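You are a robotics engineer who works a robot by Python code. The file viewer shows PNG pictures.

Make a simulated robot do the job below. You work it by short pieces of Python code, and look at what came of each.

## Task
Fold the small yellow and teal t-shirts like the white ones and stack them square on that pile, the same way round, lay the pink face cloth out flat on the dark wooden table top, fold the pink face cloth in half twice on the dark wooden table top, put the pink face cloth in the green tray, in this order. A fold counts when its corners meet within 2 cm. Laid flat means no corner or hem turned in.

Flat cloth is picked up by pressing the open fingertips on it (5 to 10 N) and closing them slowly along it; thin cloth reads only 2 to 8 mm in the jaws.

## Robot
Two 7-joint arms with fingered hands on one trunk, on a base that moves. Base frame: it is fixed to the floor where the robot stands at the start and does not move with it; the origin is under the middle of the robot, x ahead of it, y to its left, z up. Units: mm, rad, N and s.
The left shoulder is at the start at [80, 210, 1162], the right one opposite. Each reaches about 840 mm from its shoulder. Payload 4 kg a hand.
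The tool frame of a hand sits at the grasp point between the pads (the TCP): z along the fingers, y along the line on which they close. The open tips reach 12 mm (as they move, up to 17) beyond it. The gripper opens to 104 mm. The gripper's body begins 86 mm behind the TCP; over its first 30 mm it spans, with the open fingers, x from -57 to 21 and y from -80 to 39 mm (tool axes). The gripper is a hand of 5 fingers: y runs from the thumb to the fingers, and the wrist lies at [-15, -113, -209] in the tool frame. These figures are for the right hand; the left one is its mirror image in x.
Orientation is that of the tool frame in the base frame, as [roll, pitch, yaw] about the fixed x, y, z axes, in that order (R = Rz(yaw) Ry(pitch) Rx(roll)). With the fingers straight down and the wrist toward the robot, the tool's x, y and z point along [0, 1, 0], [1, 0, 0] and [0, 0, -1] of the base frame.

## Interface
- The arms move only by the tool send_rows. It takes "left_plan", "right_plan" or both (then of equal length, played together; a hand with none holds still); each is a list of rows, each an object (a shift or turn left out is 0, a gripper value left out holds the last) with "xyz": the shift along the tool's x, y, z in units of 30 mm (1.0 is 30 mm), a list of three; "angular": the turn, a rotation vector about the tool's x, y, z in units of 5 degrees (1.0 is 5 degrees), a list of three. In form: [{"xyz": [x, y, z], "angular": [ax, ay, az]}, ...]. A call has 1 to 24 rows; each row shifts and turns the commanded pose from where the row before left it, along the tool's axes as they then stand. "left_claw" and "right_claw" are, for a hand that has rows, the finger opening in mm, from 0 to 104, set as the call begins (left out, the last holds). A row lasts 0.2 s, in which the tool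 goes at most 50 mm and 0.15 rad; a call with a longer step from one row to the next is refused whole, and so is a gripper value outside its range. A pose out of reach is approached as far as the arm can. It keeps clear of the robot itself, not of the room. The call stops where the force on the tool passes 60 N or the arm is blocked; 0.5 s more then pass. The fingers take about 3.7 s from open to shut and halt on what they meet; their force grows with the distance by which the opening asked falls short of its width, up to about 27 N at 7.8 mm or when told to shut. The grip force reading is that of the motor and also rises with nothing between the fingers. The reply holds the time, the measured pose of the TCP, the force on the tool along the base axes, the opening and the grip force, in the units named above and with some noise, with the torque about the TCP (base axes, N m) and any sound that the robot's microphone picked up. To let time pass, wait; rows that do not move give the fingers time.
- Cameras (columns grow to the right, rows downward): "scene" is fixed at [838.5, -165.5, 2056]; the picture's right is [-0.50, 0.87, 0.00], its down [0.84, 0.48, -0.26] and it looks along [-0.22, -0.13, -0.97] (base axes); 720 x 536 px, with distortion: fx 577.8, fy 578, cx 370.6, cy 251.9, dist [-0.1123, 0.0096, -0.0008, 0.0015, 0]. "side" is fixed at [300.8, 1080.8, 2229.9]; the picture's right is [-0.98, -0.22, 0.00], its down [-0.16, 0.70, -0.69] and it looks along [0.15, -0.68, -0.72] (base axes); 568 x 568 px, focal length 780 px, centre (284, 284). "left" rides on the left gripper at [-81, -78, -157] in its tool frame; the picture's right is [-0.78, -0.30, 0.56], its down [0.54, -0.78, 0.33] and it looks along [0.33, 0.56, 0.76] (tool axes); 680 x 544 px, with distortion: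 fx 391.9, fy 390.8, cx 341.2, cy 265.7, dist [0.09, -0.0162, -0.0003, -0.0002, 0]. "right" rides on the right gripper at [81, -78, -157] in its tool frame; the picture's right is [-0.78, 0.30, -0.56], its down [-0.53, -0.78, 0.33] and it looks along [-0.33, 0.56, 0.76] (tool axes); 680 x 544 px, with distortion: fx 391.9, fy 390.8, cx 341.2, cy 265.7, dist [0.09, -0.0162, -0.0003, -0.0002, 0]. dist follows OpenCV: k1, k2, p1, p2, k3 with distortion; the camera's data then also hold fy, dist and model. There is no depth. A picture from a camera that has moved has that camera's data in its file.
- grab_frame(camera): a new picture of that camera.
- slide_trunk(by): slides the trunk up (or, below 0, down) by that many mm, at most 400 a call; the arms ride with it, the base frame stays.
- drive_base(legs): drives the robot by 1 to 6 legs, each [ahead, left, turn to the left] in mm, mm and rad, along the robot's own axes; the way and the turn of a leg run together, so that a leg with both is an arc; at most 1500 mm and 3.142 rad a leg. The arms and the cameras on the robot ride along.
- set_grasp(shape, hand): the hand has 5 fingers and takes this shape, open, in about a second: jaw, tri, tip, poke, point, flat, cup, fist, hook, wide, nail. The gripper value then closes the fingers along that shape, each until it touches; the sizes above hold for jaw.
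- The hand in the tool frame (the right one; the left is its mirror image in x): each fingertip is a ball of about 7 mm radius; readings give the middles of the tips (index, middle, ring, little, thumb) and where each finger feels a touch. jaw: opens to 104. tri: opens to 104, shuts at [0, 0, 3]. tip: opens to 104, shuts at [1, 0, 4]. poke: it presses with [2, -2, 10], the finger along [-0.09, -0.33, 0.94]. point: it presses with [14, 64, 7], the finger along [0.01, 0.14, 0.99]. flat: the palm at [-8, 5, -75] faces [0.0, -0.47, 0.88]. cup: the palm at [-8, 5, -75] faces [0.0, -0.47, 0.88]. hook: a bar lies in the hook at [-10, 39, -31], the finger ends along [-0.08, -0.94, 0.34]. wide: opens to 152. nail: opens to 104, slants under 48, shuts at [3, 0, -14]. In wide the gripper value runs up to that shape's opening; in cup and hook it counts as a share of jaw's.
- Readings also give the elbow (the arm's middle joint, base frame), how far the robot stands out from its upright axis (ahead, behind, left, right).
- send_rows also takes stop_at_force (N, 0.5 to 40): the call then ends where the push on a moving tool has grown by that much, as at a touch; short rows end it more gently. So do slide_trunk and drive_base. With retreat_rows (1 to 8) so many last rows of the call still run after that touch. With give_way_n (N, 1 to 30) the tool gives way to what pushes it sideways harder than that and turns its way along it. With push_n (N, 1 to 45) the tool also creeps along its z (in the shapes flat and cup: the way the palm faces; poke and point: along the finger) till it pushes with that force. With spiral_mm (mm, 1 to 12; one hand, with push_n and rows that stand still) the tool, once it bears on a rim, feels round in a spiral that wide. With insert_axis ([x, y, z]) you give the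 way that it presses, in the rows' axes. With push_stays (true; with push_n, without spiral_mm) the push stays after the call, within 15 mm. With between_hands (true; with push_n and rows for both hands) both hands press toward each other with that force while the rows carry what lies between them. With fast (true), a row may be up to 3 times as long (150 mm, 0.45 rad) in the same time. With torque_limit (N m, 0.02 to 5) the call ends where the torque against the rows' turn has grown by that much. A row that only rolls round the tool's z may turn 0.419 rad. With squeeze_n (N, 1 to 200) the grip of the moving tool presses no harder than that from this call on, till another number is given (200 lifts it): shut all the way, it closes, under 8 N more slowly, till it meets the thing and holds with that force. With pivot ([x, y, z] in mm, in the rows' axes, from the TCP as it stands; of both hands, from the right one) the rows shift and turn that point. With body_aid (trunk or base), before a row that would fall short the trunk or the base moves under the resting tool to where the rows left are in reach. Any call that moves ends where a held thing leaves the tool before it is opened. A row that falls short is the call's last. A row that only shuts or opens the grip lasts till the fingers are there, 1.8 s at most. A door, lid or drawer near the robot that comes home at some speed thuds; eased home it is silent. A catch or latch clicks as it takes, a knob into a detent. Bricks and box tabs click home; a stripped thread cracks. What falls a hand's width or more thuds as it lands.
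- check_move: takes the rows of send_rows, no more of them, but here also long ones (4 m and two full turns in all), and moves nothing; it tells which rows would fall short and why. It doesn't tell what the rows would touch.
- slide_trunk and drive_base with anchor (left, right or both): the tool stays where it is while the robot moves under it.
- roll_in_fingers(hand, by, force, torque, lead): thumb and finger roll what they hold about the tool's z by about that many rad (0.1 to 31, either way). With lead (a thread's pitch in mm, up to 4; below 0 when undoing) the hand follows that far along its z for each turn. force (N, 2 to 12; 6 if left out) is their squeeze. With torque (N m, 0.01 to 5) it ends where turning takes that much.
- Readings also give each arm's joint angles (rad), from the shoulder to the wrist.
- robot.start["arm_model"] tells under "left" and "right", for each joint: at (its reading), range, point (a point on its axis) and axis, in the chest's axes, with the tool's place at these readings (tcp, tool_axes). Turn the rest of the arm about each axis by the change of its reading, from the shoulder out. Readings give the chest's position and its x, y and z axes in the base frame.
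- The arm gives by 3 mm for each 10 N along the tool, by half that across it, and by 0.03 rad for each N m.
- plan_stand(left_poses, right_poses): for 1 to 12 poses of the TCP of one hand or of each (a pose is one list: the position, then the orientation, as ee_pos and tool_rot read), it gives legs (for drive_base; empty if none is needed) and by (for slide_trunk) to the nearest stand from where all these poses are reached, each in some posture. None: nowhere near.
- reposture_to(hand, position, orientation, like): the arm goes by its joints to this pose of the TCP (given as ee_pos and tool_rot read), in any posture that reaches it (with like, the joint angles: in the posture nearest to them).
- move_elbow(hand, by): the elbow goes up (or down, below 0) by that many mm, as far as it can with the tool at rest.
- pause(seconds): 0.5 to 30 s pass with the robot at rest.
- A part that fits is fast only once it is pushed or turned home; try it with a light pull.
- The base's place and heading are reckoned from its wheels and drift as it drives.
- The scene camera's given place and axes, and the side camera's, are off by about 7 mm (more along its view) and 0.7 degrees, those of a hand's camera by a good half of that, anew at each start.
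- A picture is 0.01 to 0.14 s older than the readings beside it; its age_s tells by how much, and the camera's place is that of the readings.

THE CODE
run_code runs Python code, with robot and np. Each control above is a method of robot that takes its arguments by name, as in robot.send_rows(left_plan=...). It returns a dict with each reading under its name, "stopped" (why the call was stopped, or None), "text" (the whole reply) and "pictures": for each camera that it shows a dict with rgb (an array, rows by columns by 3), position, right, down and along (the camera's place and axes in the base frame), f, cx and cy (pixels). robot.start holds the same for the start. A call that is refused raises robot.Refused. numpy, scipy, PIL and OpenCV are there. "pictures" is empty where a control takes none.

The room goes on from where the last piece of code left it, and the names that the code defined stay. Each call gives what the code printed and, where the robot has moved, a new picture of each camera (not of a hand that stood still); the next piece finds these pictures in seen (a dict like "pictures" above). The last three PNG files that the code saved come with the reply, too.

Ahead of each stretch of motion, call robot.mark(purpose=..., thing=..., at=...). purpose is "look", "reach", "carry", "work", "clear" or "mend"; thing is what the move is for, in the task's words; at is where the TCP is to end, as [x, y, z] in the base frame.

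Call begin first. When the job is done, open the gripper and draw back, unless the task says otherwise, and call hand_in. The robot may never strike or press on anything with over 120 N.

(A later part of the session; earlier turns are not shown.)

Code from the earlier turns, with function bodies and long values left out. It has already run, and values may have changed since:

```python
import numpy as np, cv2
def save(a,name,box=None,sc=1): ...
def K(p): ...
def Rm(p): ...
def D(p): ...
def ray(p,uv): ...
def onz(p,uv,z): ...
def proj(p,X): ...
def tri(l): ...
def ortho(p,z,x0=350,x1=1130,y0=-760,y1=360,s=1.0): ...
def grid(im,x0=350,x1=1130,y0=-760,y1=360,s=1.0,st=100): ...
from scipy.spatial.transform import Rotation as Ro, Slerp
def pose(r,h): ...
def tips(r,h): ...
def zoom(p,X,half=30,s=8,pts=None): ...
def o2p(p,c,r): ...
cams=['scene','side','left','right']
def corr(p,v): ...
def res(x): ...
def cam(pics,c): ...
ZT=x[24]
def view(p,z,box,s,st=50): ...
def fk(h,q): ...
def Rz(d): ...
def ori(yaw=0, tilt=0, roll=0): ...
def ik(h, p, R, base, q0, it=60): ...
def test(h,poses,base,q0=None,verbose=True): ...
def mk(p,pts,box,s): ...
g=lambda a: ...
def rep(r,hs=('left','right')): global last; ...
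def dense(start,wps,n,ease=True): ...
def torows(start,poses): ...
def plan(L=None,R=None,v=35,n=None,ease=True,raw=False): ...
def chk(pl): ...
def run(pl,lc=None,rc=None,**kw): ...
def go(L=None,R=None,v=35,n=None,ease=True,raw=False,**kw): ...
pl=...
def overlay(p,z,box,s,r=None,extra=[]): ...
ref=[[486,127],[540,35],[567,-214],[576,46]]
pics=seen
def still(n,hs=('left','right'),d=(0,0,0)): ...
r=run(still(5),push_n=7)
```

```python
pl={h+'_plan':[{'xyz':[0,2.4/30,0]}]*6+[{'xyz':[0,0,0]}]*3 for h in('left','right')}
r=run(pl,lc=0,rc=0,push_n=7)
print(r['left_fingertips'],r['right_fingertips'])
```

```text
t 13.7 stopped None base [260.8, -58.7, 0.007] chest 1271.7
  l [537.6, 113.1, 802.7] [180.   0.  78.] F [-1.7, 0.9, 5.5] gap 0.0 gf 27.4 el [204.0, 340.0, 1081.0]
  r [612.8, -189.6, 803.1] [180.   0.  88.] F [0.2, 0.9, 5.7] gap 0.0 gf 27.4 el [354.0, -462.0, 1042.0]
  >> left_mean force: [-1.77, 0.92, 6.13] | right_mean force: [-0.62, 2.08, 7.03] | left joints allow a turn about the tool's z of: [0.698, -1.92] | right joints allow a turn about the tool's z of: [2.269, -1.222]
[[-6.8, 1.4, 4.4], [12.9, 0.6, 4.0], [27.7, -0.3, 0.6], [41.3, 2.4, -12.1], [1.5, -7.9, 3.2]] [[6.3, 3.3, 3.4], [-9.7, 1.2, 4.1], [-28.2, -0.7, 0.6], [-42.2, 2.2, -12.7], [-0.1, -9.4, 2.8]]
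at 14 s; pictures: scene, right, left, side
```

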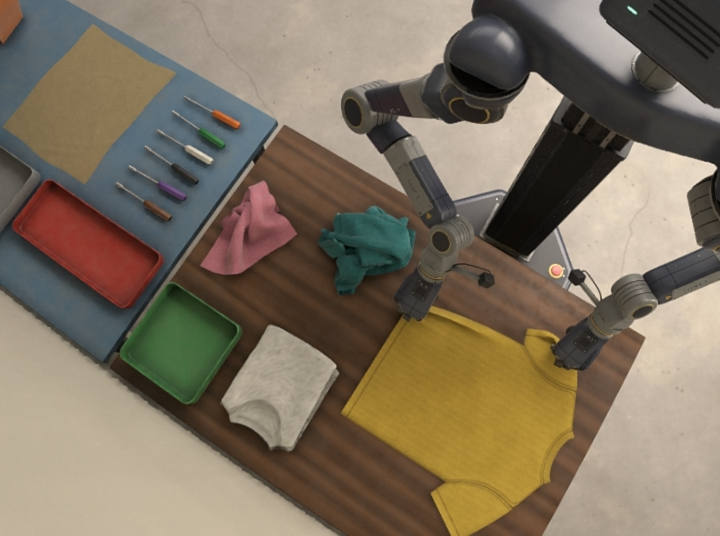

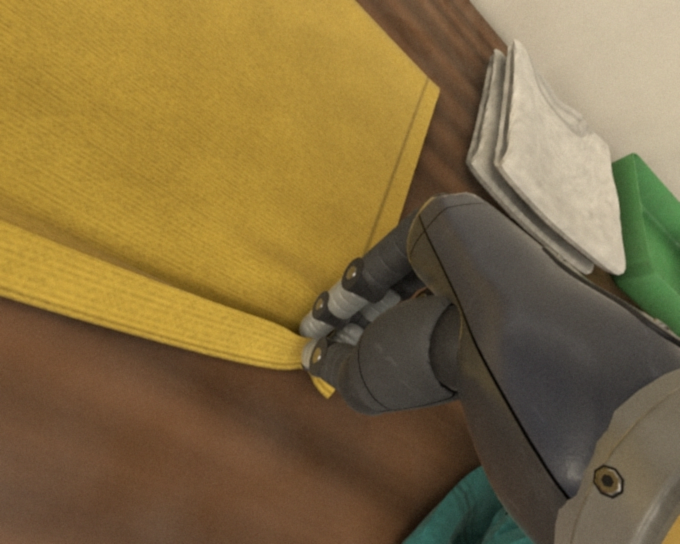

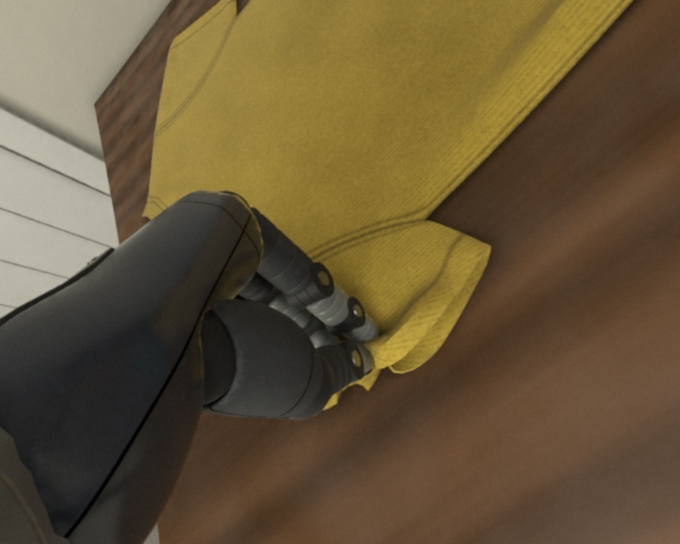

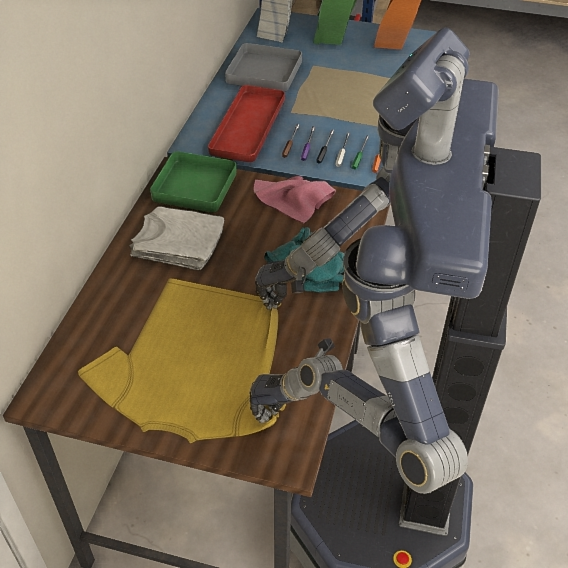

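```python
def snap(): return {c:robot.grab_frame(camera=c)['pictures'][c] for c in cams}
def top(pics,box=(440,1040,-280,280),s=1.3,z=794,name='a.png',cs=('scene','side'),r=None,extra=[]):
    save(np.hstack([overlay(cam(pics,c),z,box,s,r,extra) for c in cs]),name)
top(seen,r=r)
save(np.hstack([cv2.resize(seen['left']['rgb'][260:440,280:500],None,fx=3,fy=3,interpolation=cv2.INTER_CUBIC),cv2.resize(seen['right']['rgb'][260:440,200:420],None,fx=3,fy=3,interpolation=cv2.INTER_CUBIC)]),'b.png')
```

```text
at 14 s; pictures: a.png, b.png
```

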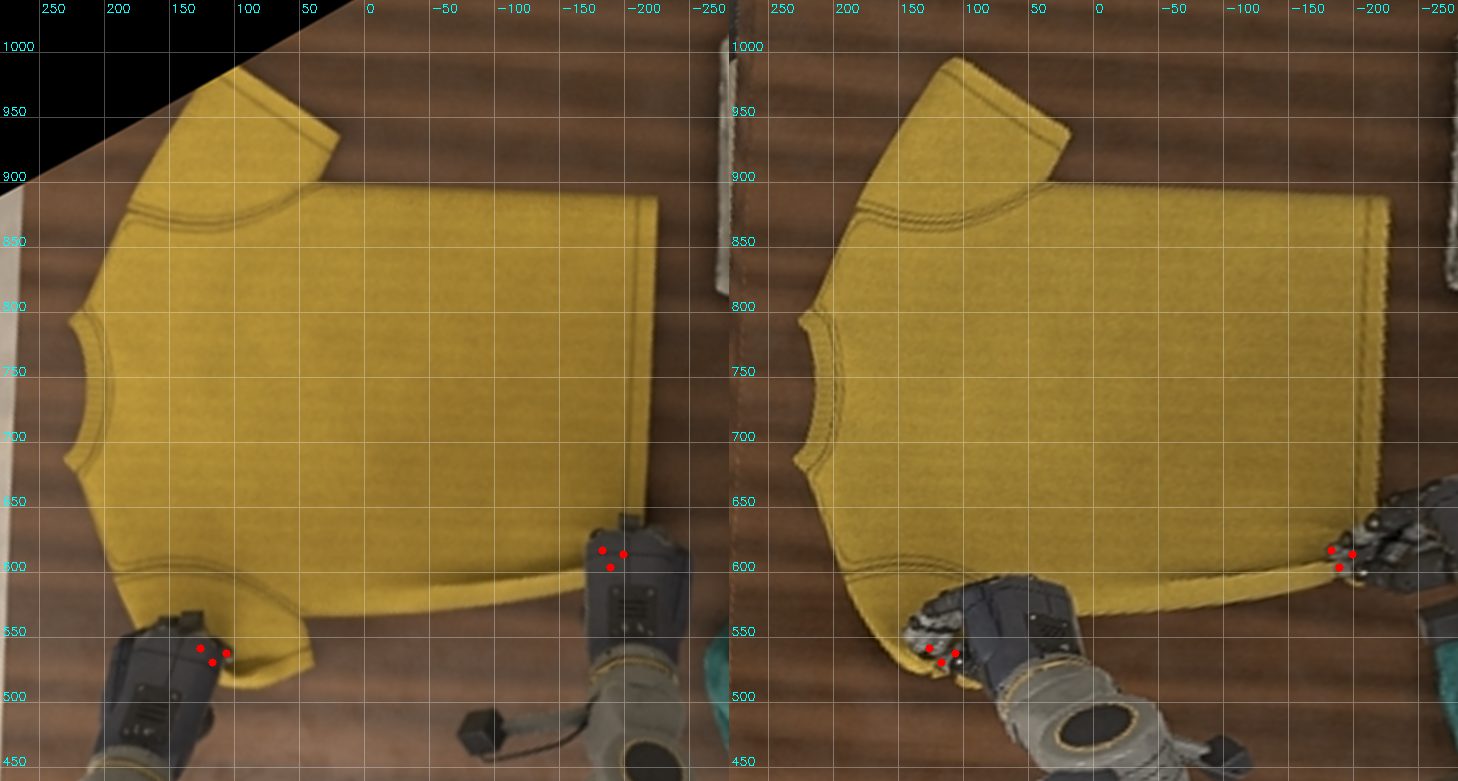

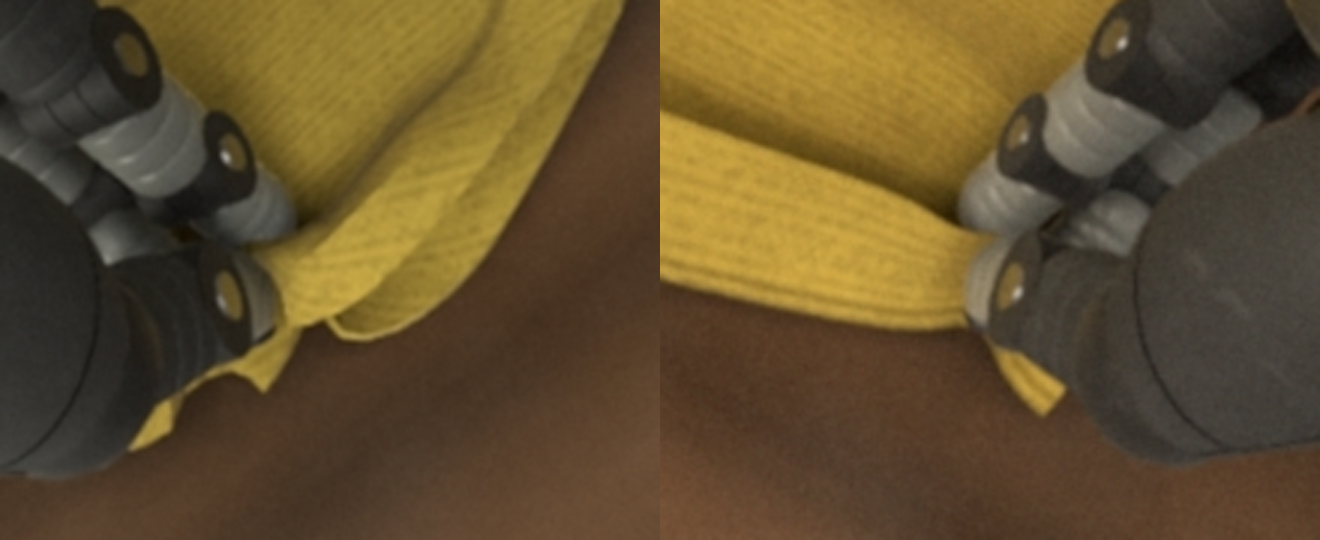

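```python
robot.mark(purpose='work',thing='yellow t-shirt, fold near side in',at=[750,105,822])
def arc(p0,p1,hh,ts):
    p0,p1=np.array(p0,float),np.array(p1,float); out=[]
    for t in ts:
        a=np.pi*t; p=p0+(p1-p0)*(1-np.cos(a))/2; p[2]+=hh*np.sin(a); out.append(p)
    return out
ts=np.linspace(0,1,15)[1:]
La=[(p,ori(-12+17*t,-28*t)) for p,t in zip(arc([537.6,113.1,804],[752,105,822],88,ts),ts)]
Ra=[(p,ori(-2,-28*t)) for p,t in zip(arc([612.8,-189.6,804],[662,-191,818],22,ts),ts)]
c=robot.check_move(**plan(La,Ra,raw=True)); print(c['text'][:300])
if 'every row is in reach' in c['text']:
    r=go(La[:7],Ra[:7],raw=True)
```

```text
every row is in reach
left fingertips at the last pose, as now bent (base frame): [[753.0, 101.0, 814.0], [750.0, 120.0, 815.0], [749.0, 135.0, 818.0], [756.0, 150.0, 828.0], [744.0, 109.0, 819.0]]
right fingertips at the last pose, as now bent (base frame): [[664.0, -184.0, 810.0], [661.0, -204.0, 
t 16.2 stopped None base [260.8, -58.7, 0.007] chest 1271.8
  l [645.8, 111.2, 898.3] [-166.    0.   87.] F [-0.7, -0.7, 0.0] gap 0.0 gf 26.5 el [330.0, 105.0, 975.0]
  r [638.3, -190.6, 830.6] [-166.    0.   88.] F [0.4, 0.8, 0.6] gap 0.0 gf 27.1 el [385.0, -431.0, 1022.0]
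  >> left joints allow a turn about the tool's z of: [0.873, -3.491] | right joints allow a turn about the tool's z of: [0.873, -3.84]
at 16 s; pictures: scene, right, left, side
```

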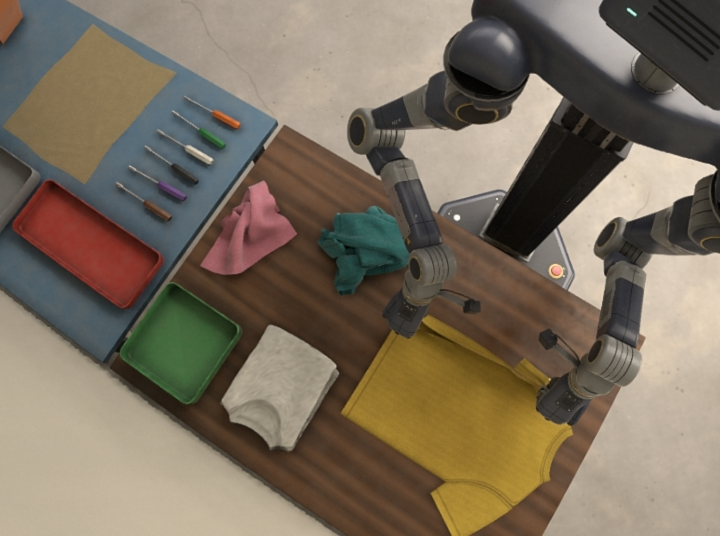

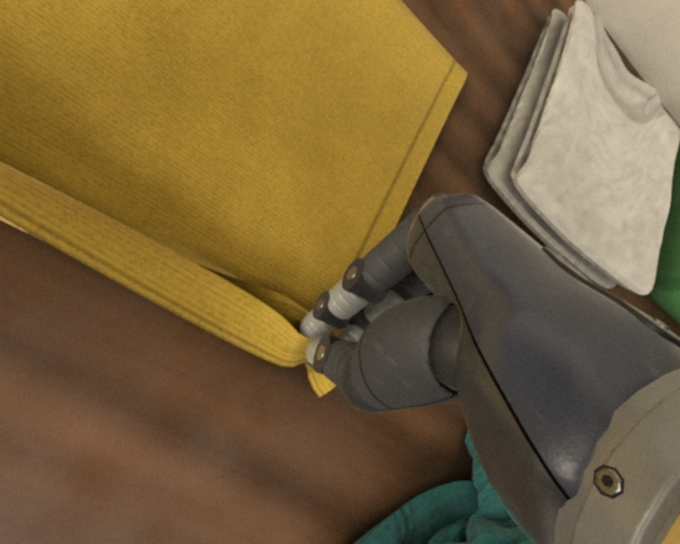

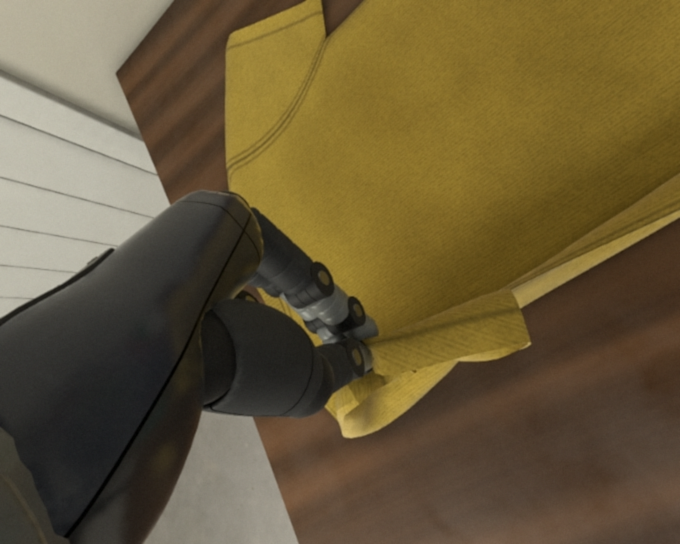

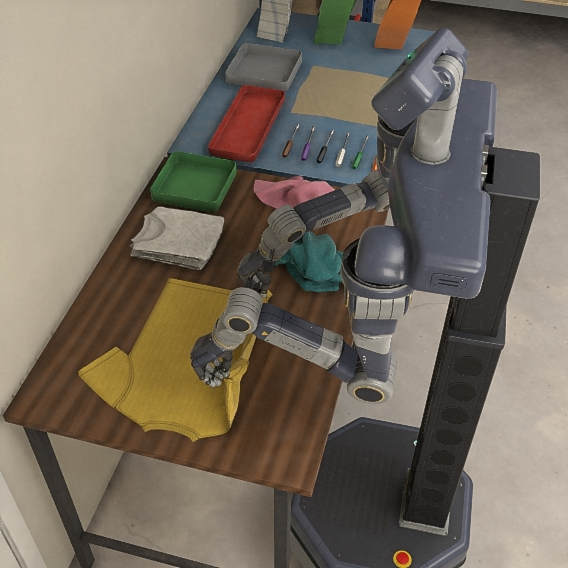

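```python
r=go(La[7:],Ra[7:],raw=True)
pics=snap(); top(pics,r=r)
```

```text
t 21.4 stopped None base [260.9, -58.7, 0.007] chest 1271.1
  l [751.3, 105.8, 821.9] [-152.    0.   95.] F [0.7, 0.8, -0.1] gap 0.0 gf 27.4 el [463.0, 21.0, 1030.0]
  r [661.6, -191.4, 817.5] [-152.   -0.   88.] F [2.0, 1.0, 1.6] gap 0.0 gf 27.2 el [439.0, -411.0, 1025.0]
  >> left joints allow a turn about the tool's z of: [1.571, -1.571] | right joints allow a turn about the tool's z of: [2.269, -2.443]
at 22 s; pictures: scene, right, left, side, a.png
```

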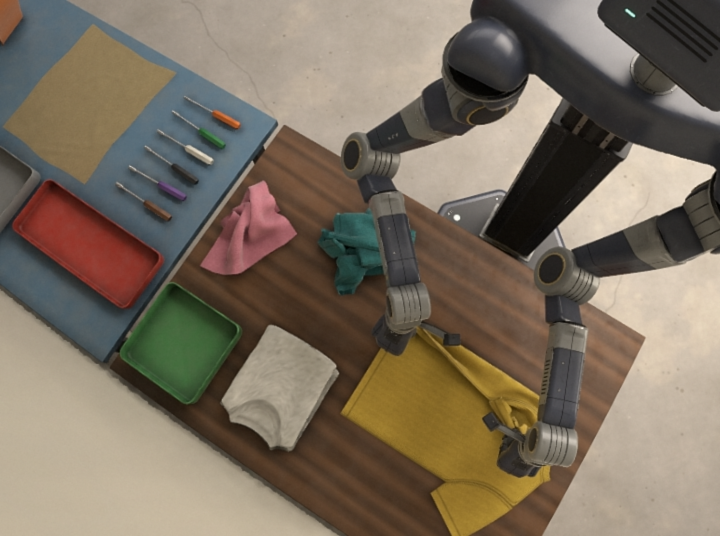

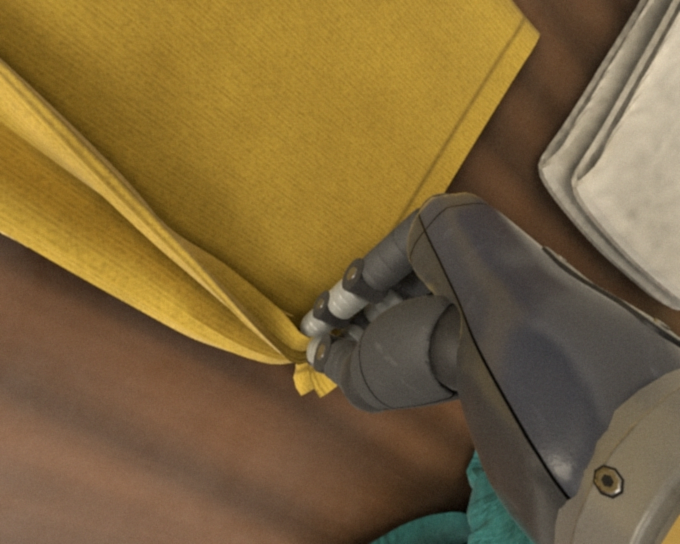

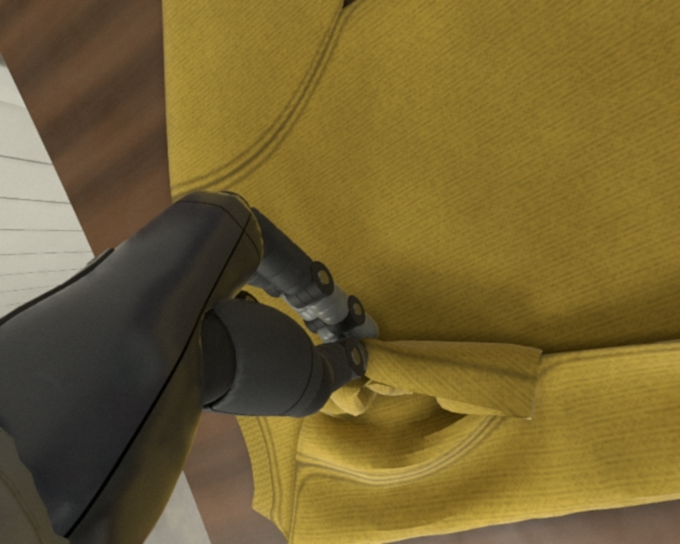

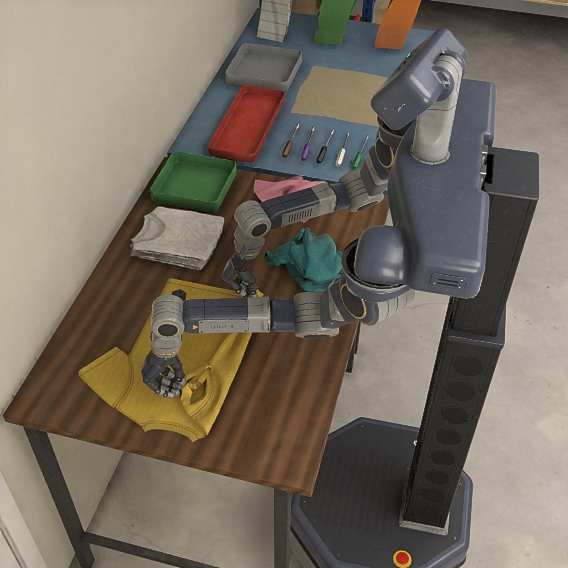

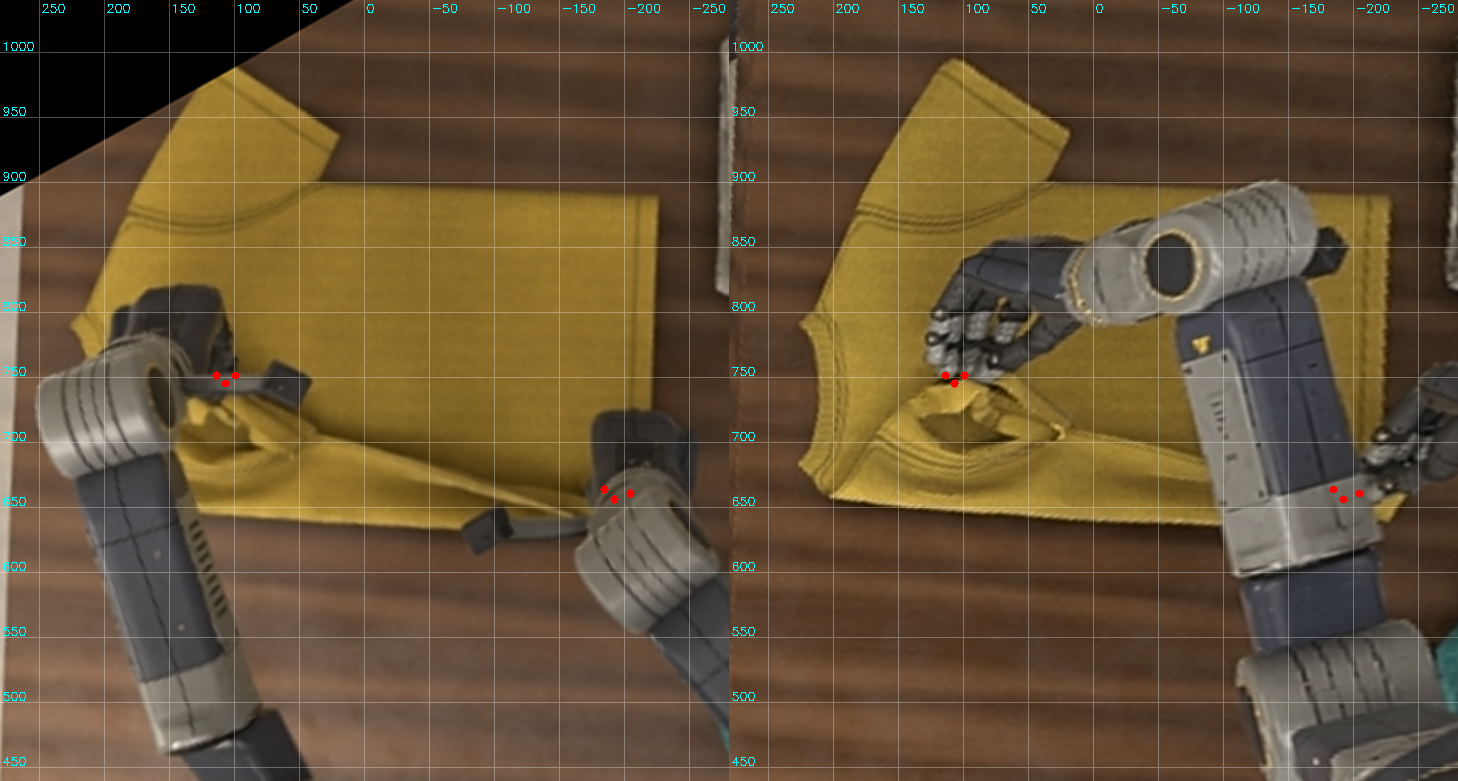

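```python
robot.mark(purpose='clear',thing='yellow t-shirt, near side',at=[775,105,822])
r=go(L=[([778,106,821],ori(3,-5))],R=[([688,-191,818],ori(-2,-5))],n=8,lc=36,rc=36,ease=False)
pics=snap(); top(pics,r=r)
```

```text
t 23.6 stopped None base [260.9, -58.7, 0.007] chest 1271.7
  l [778.1, 106.3, 821.0] [-175.   -0.   93.] F [-0.2, -0.2, 0.1] gap 36.9 gf 0.1 el [393.0, 44.0, 996.0]
  r [688.7, -190.1, 817.8] [-175.    0.   88.] F [1.2, 0.6, -0.2] gap 36.0 gf 0.0 el [384.0, -418.0, 1014.0]
  >> left joints allow a turn about the tool's z of: [2.269, -2.269] | right joints allow a turn about the tool's z of: [1.396, -3.665]
at 24 s; pictures: scene, right, left, side, a.png
```

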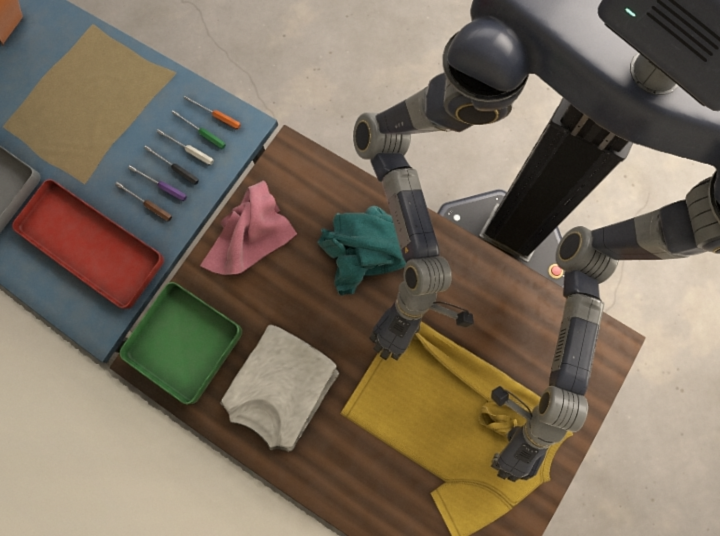

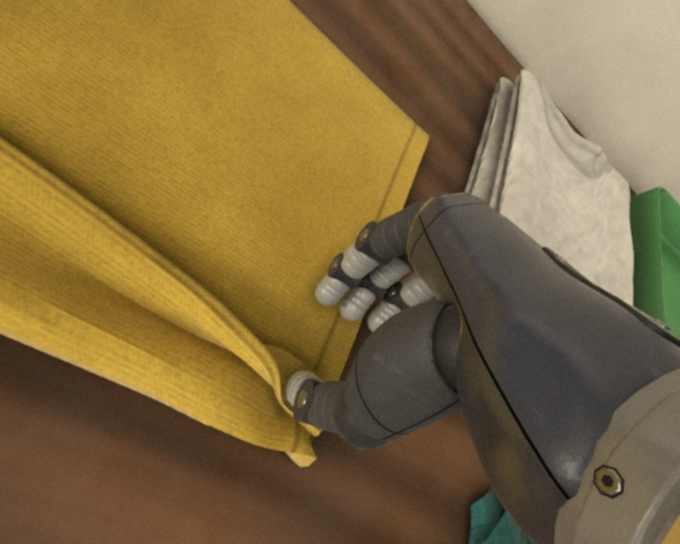

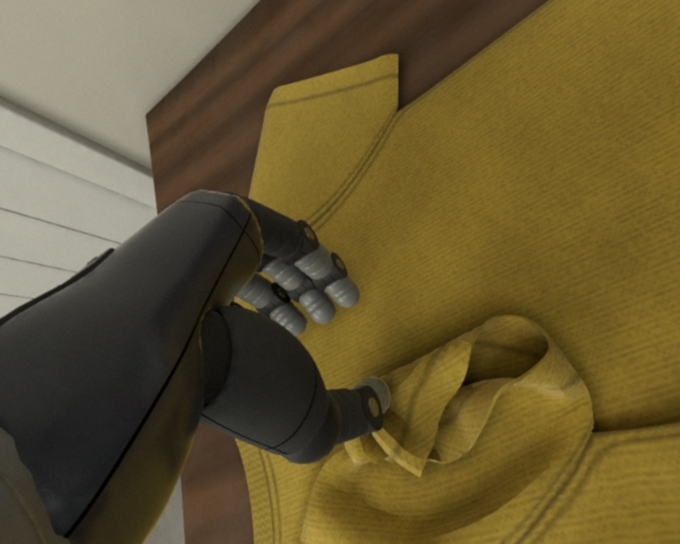

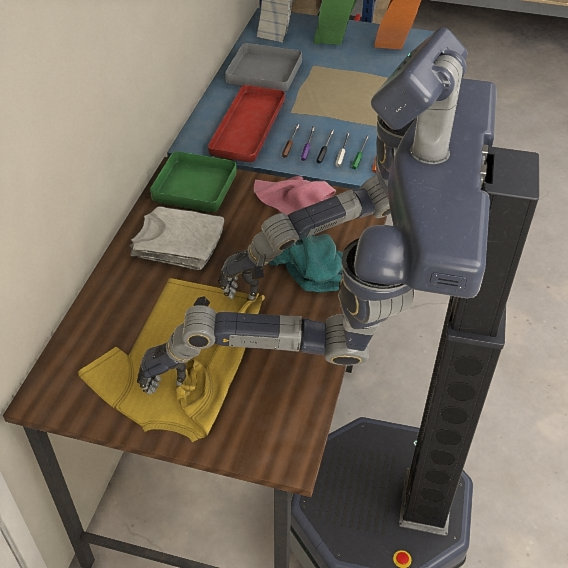

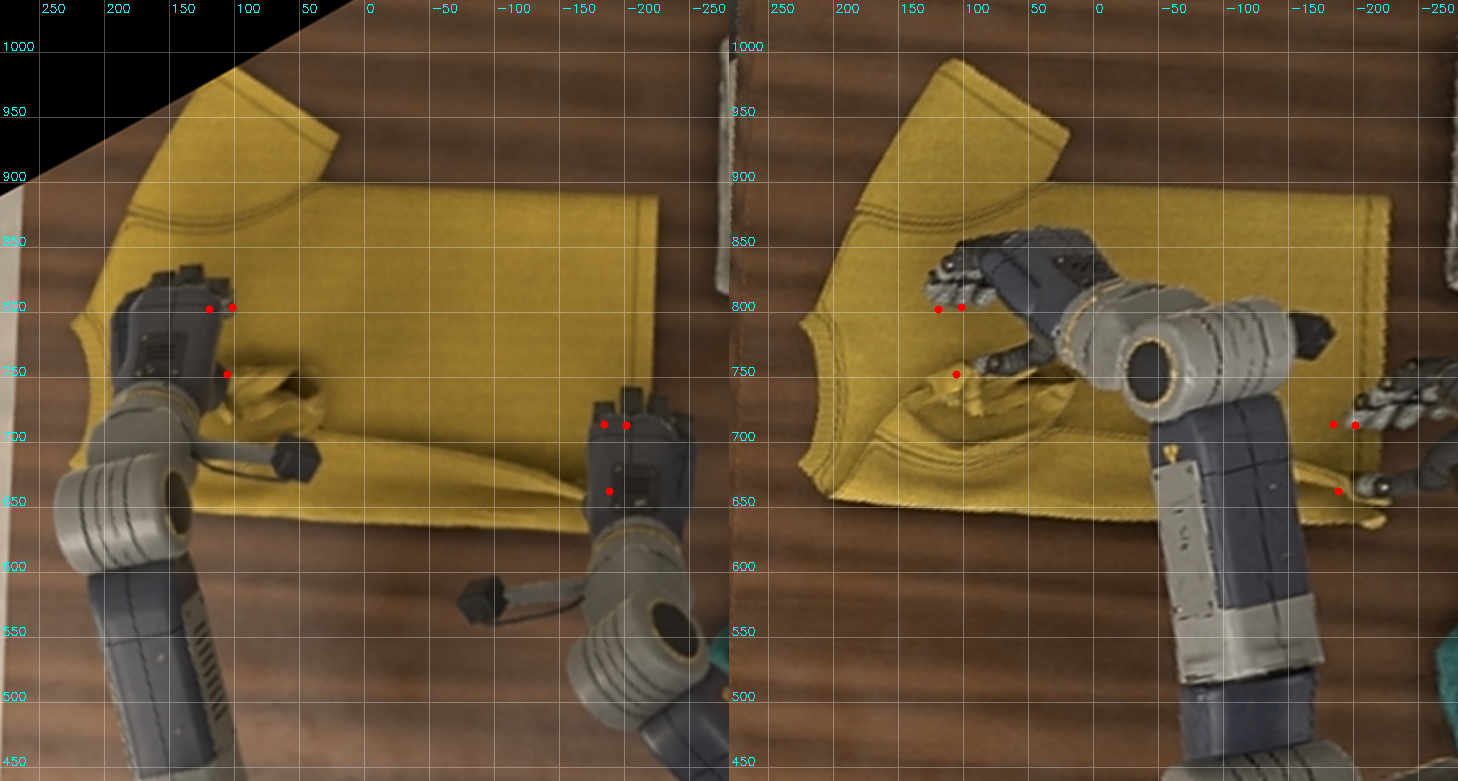

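```python
robot.mark(purpose='work',thing='yellow t-shirt, smooth the folded side',at=[845,106,815])
r=go(L=[([785,106,813],ori(3,0)),([815,106,812],ori(3,0)),([850,107,815],ori(3,0))],R=[([695,-191,811],ori(-2,0)),([720,-192,811],ori(-2,0)),([750,-193,814],ori(-2,0))],n=9,ease=False)
pics=snap(); top(pics,r=r)
```

```text
t 26.3 stopped None base [260.9, -58.7, 0.007] chest 1271.6
  l [849.9, 106.3, 814.3] [-180.    0.   93.] F [-1.2, 1.4, -0.1] gap 36.9 gf 0.1 el [446.0, 32.0, 1017.0]
  r [749.0, -193.8, 813.6] [-180.    0.   88.] F [1.9, 0.8, -0.1] gap 36.0 gf 0.1 el [412.0, -407.0, 1014.0]
  >> left joints allow a turn about the tool's z of: [1.745, -1.745] | right joints allow a turn about the tool's z of: [2.618, -3.491]
at 26 s; pictures: scene, right, left, side, a.png
```

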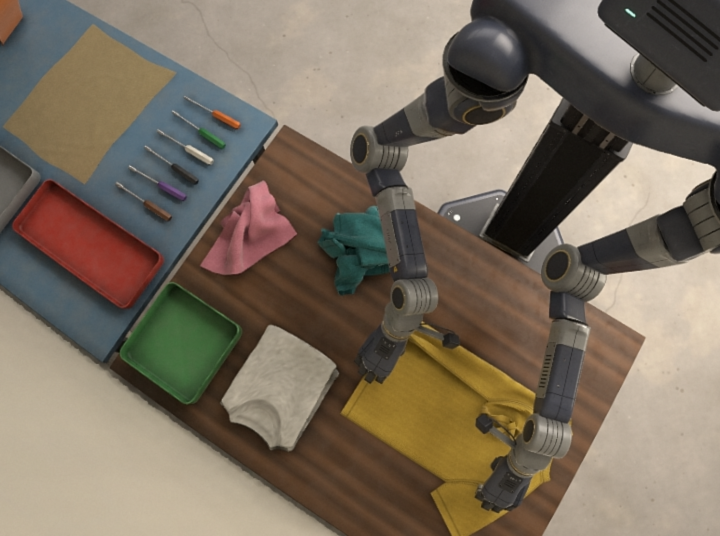

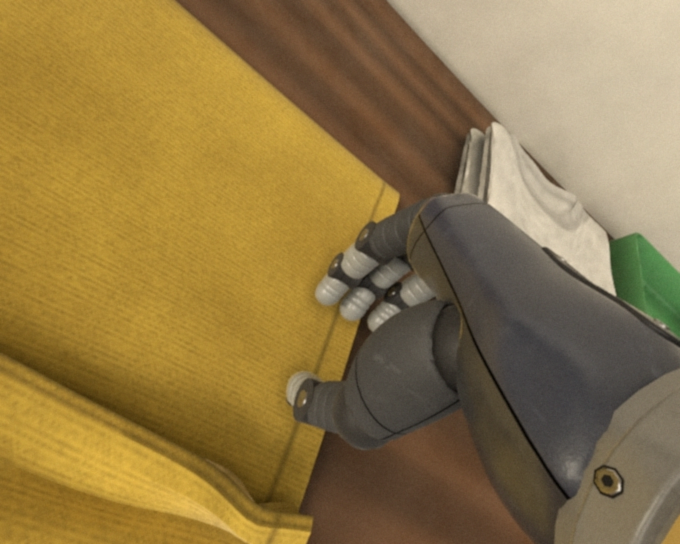

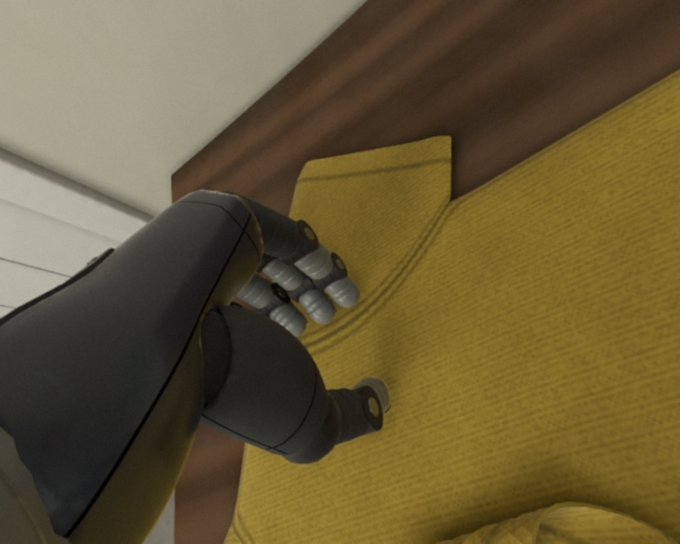

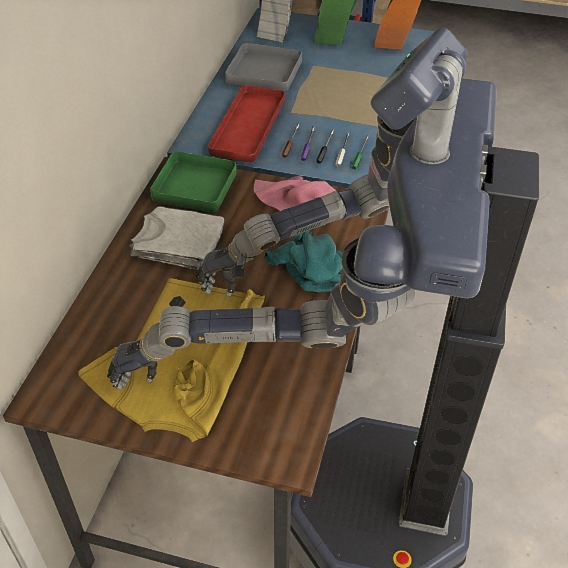

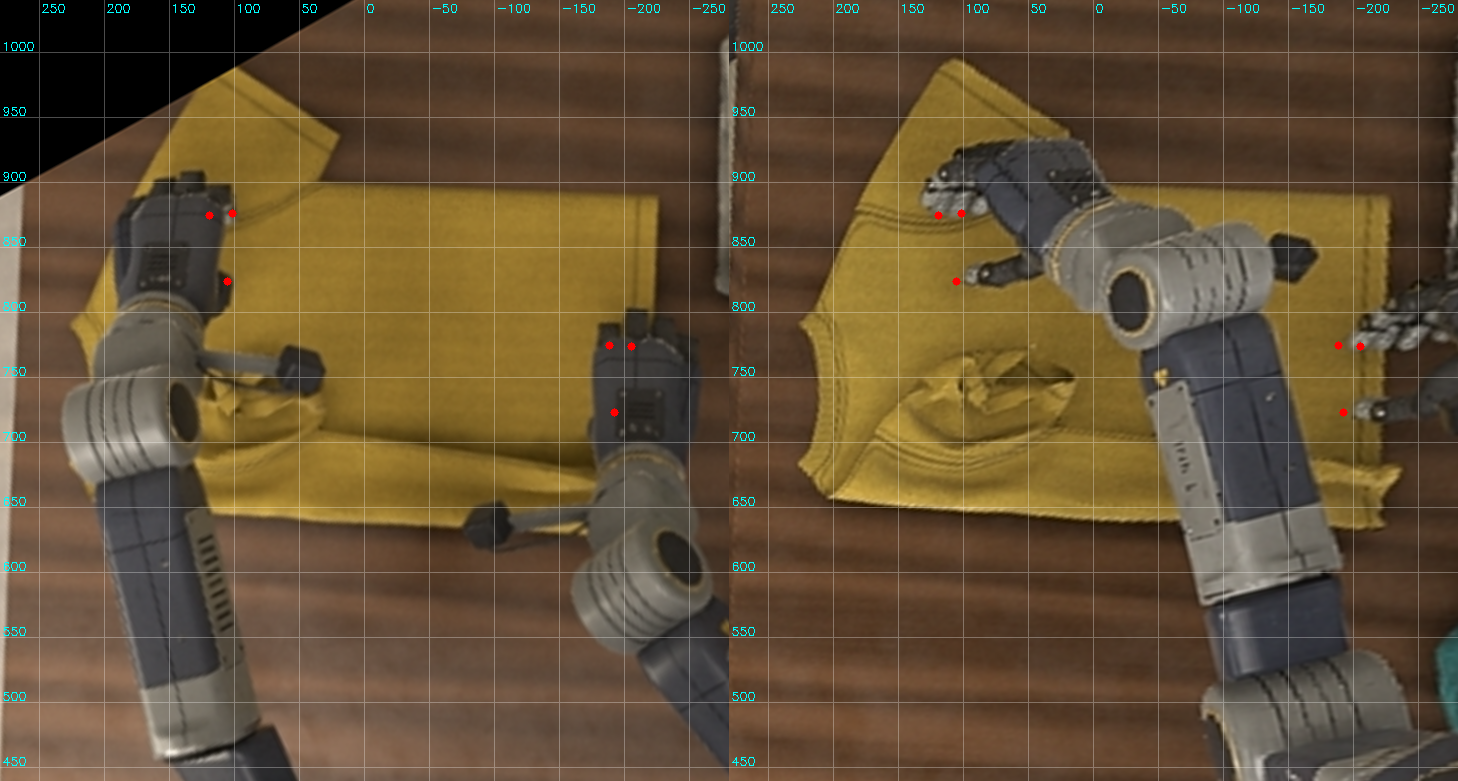

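```python
def avg(c,n=6):
    ps=[robot.grab_frame(camera=c)['pictures'][c] for _ in range(n)]; p=dict(ps[-1]); p['rgb']=np.mean([q['rgb'] for q in ps],0).round().astype(np.uint8); return p
def snap(n=4,cs=cams): return {c:avg(c,n) for c in cs}
pics=snap()
top(pics,(630,830,-10,220),3.2,z=805)
top(pics,(600,760,-260,-60),3.5,z=800,name='b.png',cs=('side','right'))
```

```text
at 26 s; pictures: a.png, b.png
```

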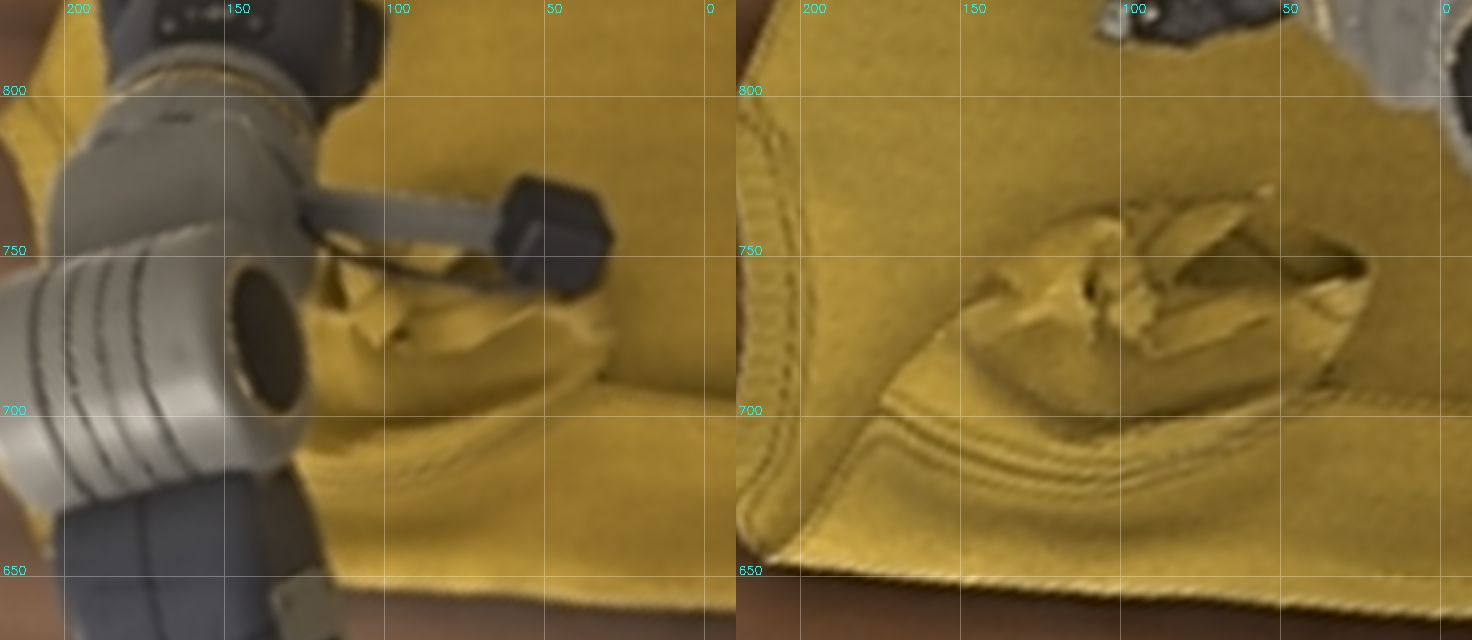

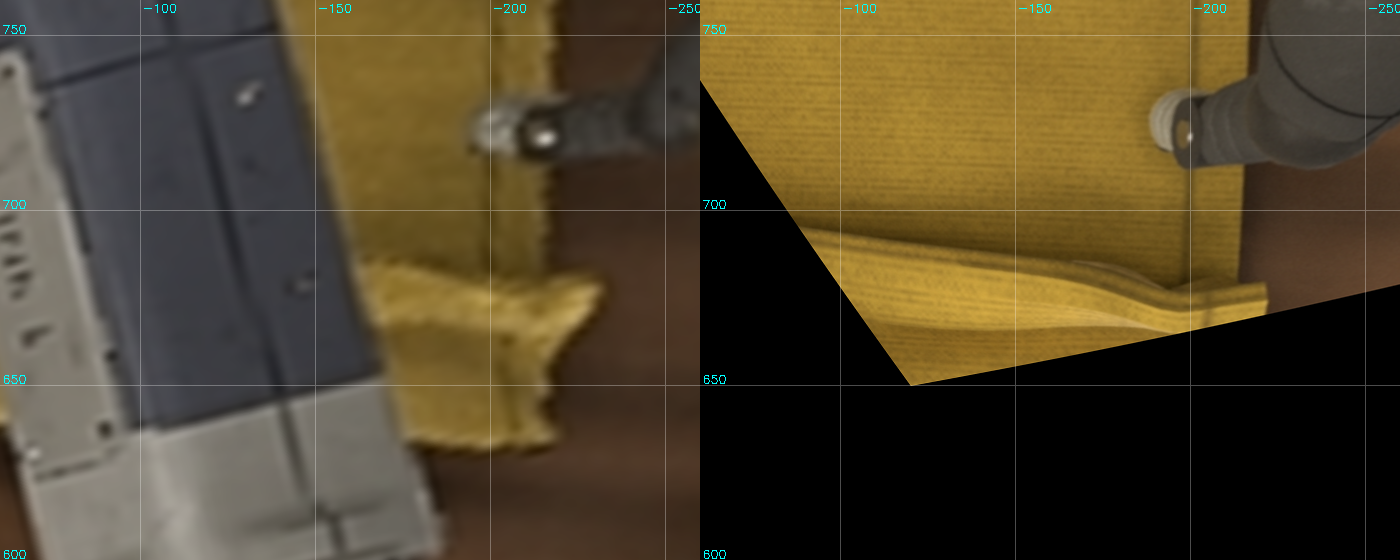

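```python
robot.mark(purpose='mend',thing='yellow t-shirt, curled sleeve tip and hem edge',at=[693,100,807])
r=go(L=[([825,105,850],ori(2)),([715,101,850],ori(0)),([693,99,830],ori(0)),([693,99,812],ori(0))],
     R=[([740,-193,845],ori(-2)),([675,-190,848],ori(-2)),([655,-189,830],ori(-2)),([655,-189,812],ori(-2))],v=28,lc=8,rc=4)
r=run(still(3),push_n=4)
```

```text
t 29.8 stopped None base [260.9, -58.7, 0.007] chest 1271.1
  l [693.8, 98.1, 812.2] [180.  -0.  90.] F [-0.1, 1.6, -0.8] gap 8.1 gf 0.1 el [308.0, 240.0, 986.0]
  r [655.0, -188.5, 812.0] [180.   0.  88.] F [0.7, 0.7, 0.5] gap 4.2 gf 0.1 el [355.0, -437.0, 1022.0]
  >> left joints allow a turn about the tool's z of: [0.873, -3.316] | right joints allow a turn about the tool's z of: [1.745, -1.222]
t 30.9 stopped None base [260.9, -58.7, 0.007] chest 1271.1
  l [693.5, 98.7, 806.4] [180.  -0.  90.] F [0.7, 1.2, 1.7] gap 8.1 gf 0.2 el [308.0, 242.0, 986.0]
  r [655.1, -188.3, 808.4] [180.   0.  88.] F [0.4, 1.0, 1.2] gap 4.2 gf 0.2 el [354.0, -436.0, 1022.0]
  >> left_mean force: [-0.09, 1.15, 0.43] | right_mean force: [0.78, 0.89, 0.74] | left joints allow a turn about the tool's z of: [0.873, -3.316] | right joints allow a turn about the tool's z of: [1.745, -1.222]
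at 31 s; pictures: scene, right, left, side
```

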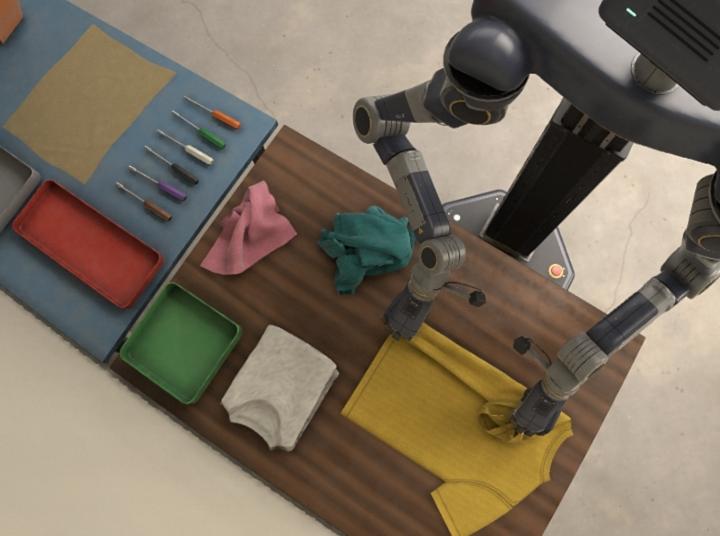

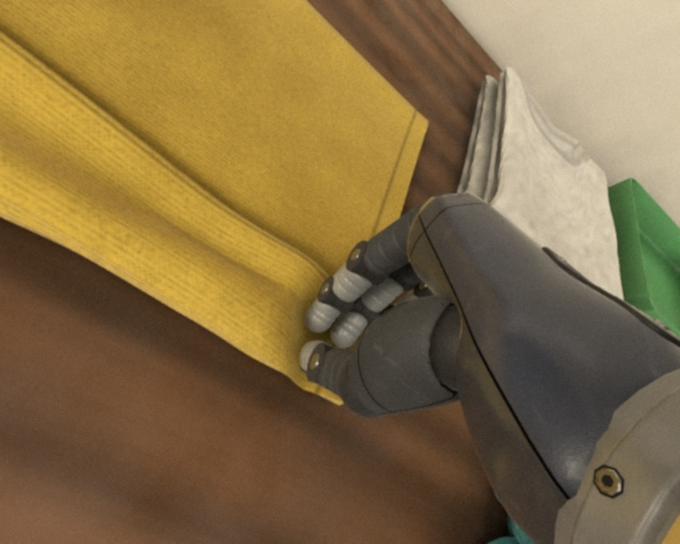

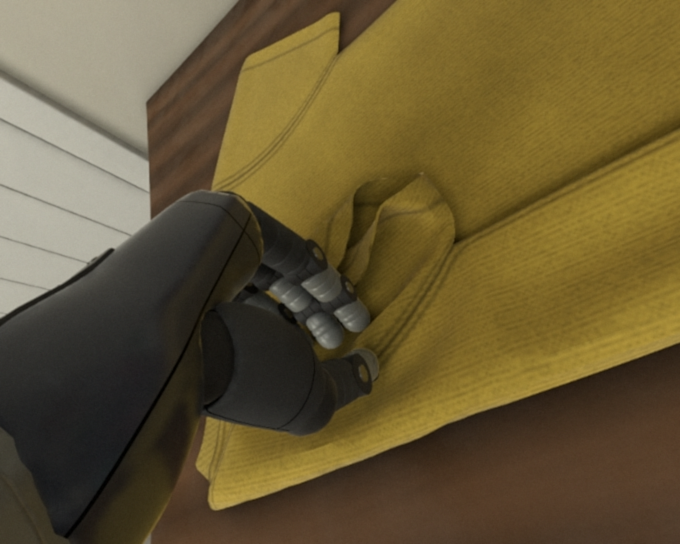

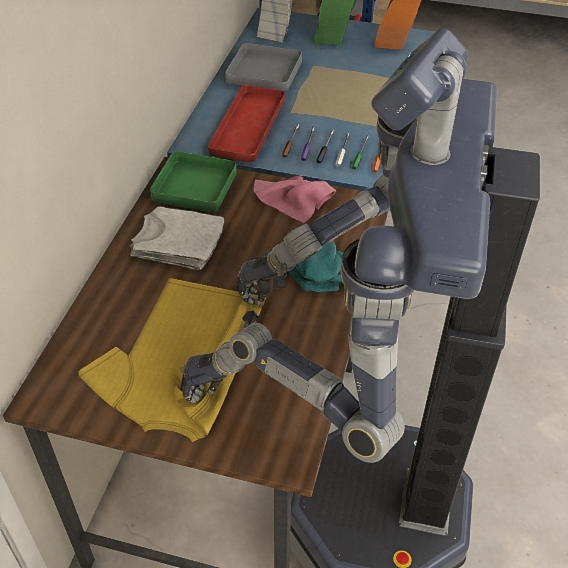

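```python
nl=17
pl={'left_plan':[{'xyz':[0,2.8/30,0],'angular':[-(2/5)/nl,0,0]} for i in range(nl)],
    'right_plan':[{'xyz':[0,(2.8 if i<12 else 0)/30,0],'angular':[-(2/5)/nl,0,0]} for i in range(nl)]}
print(np.degrees(Ro.from_matrix(ori(0,0).T@ori(0,2)).as_rotvec()))
r=run(pl,lc=104,rc=72,push_n=4)
pics=snap(); top(pics,r=r)
```

```text
[-2.  0.  0.]
t 34.9 stopped None base [260.9, -58.7, 0.007] chest 1271.1
  l [741.3, 97.9, 801.6] [178.   0.  90.] F [-2.2, 0.7, 2.8] gap 102.6 gf 0.0 el [322.0, 141.0, 971.1]
  r [688.6, -189.4, 803.7] [178.  -0.  88.] F [0.6, -0.1, 3.9] gap 72.9 gf 0.1 el [363.0, -422.0, 1014.0]
  >> left joints allow a turn about the tool's z of: [3.142, -3.142] | right joints allow a turn about the tool's z of: [1.571, -1.222]
at 35 s; pictures: scene, right, left, side, a.png
```

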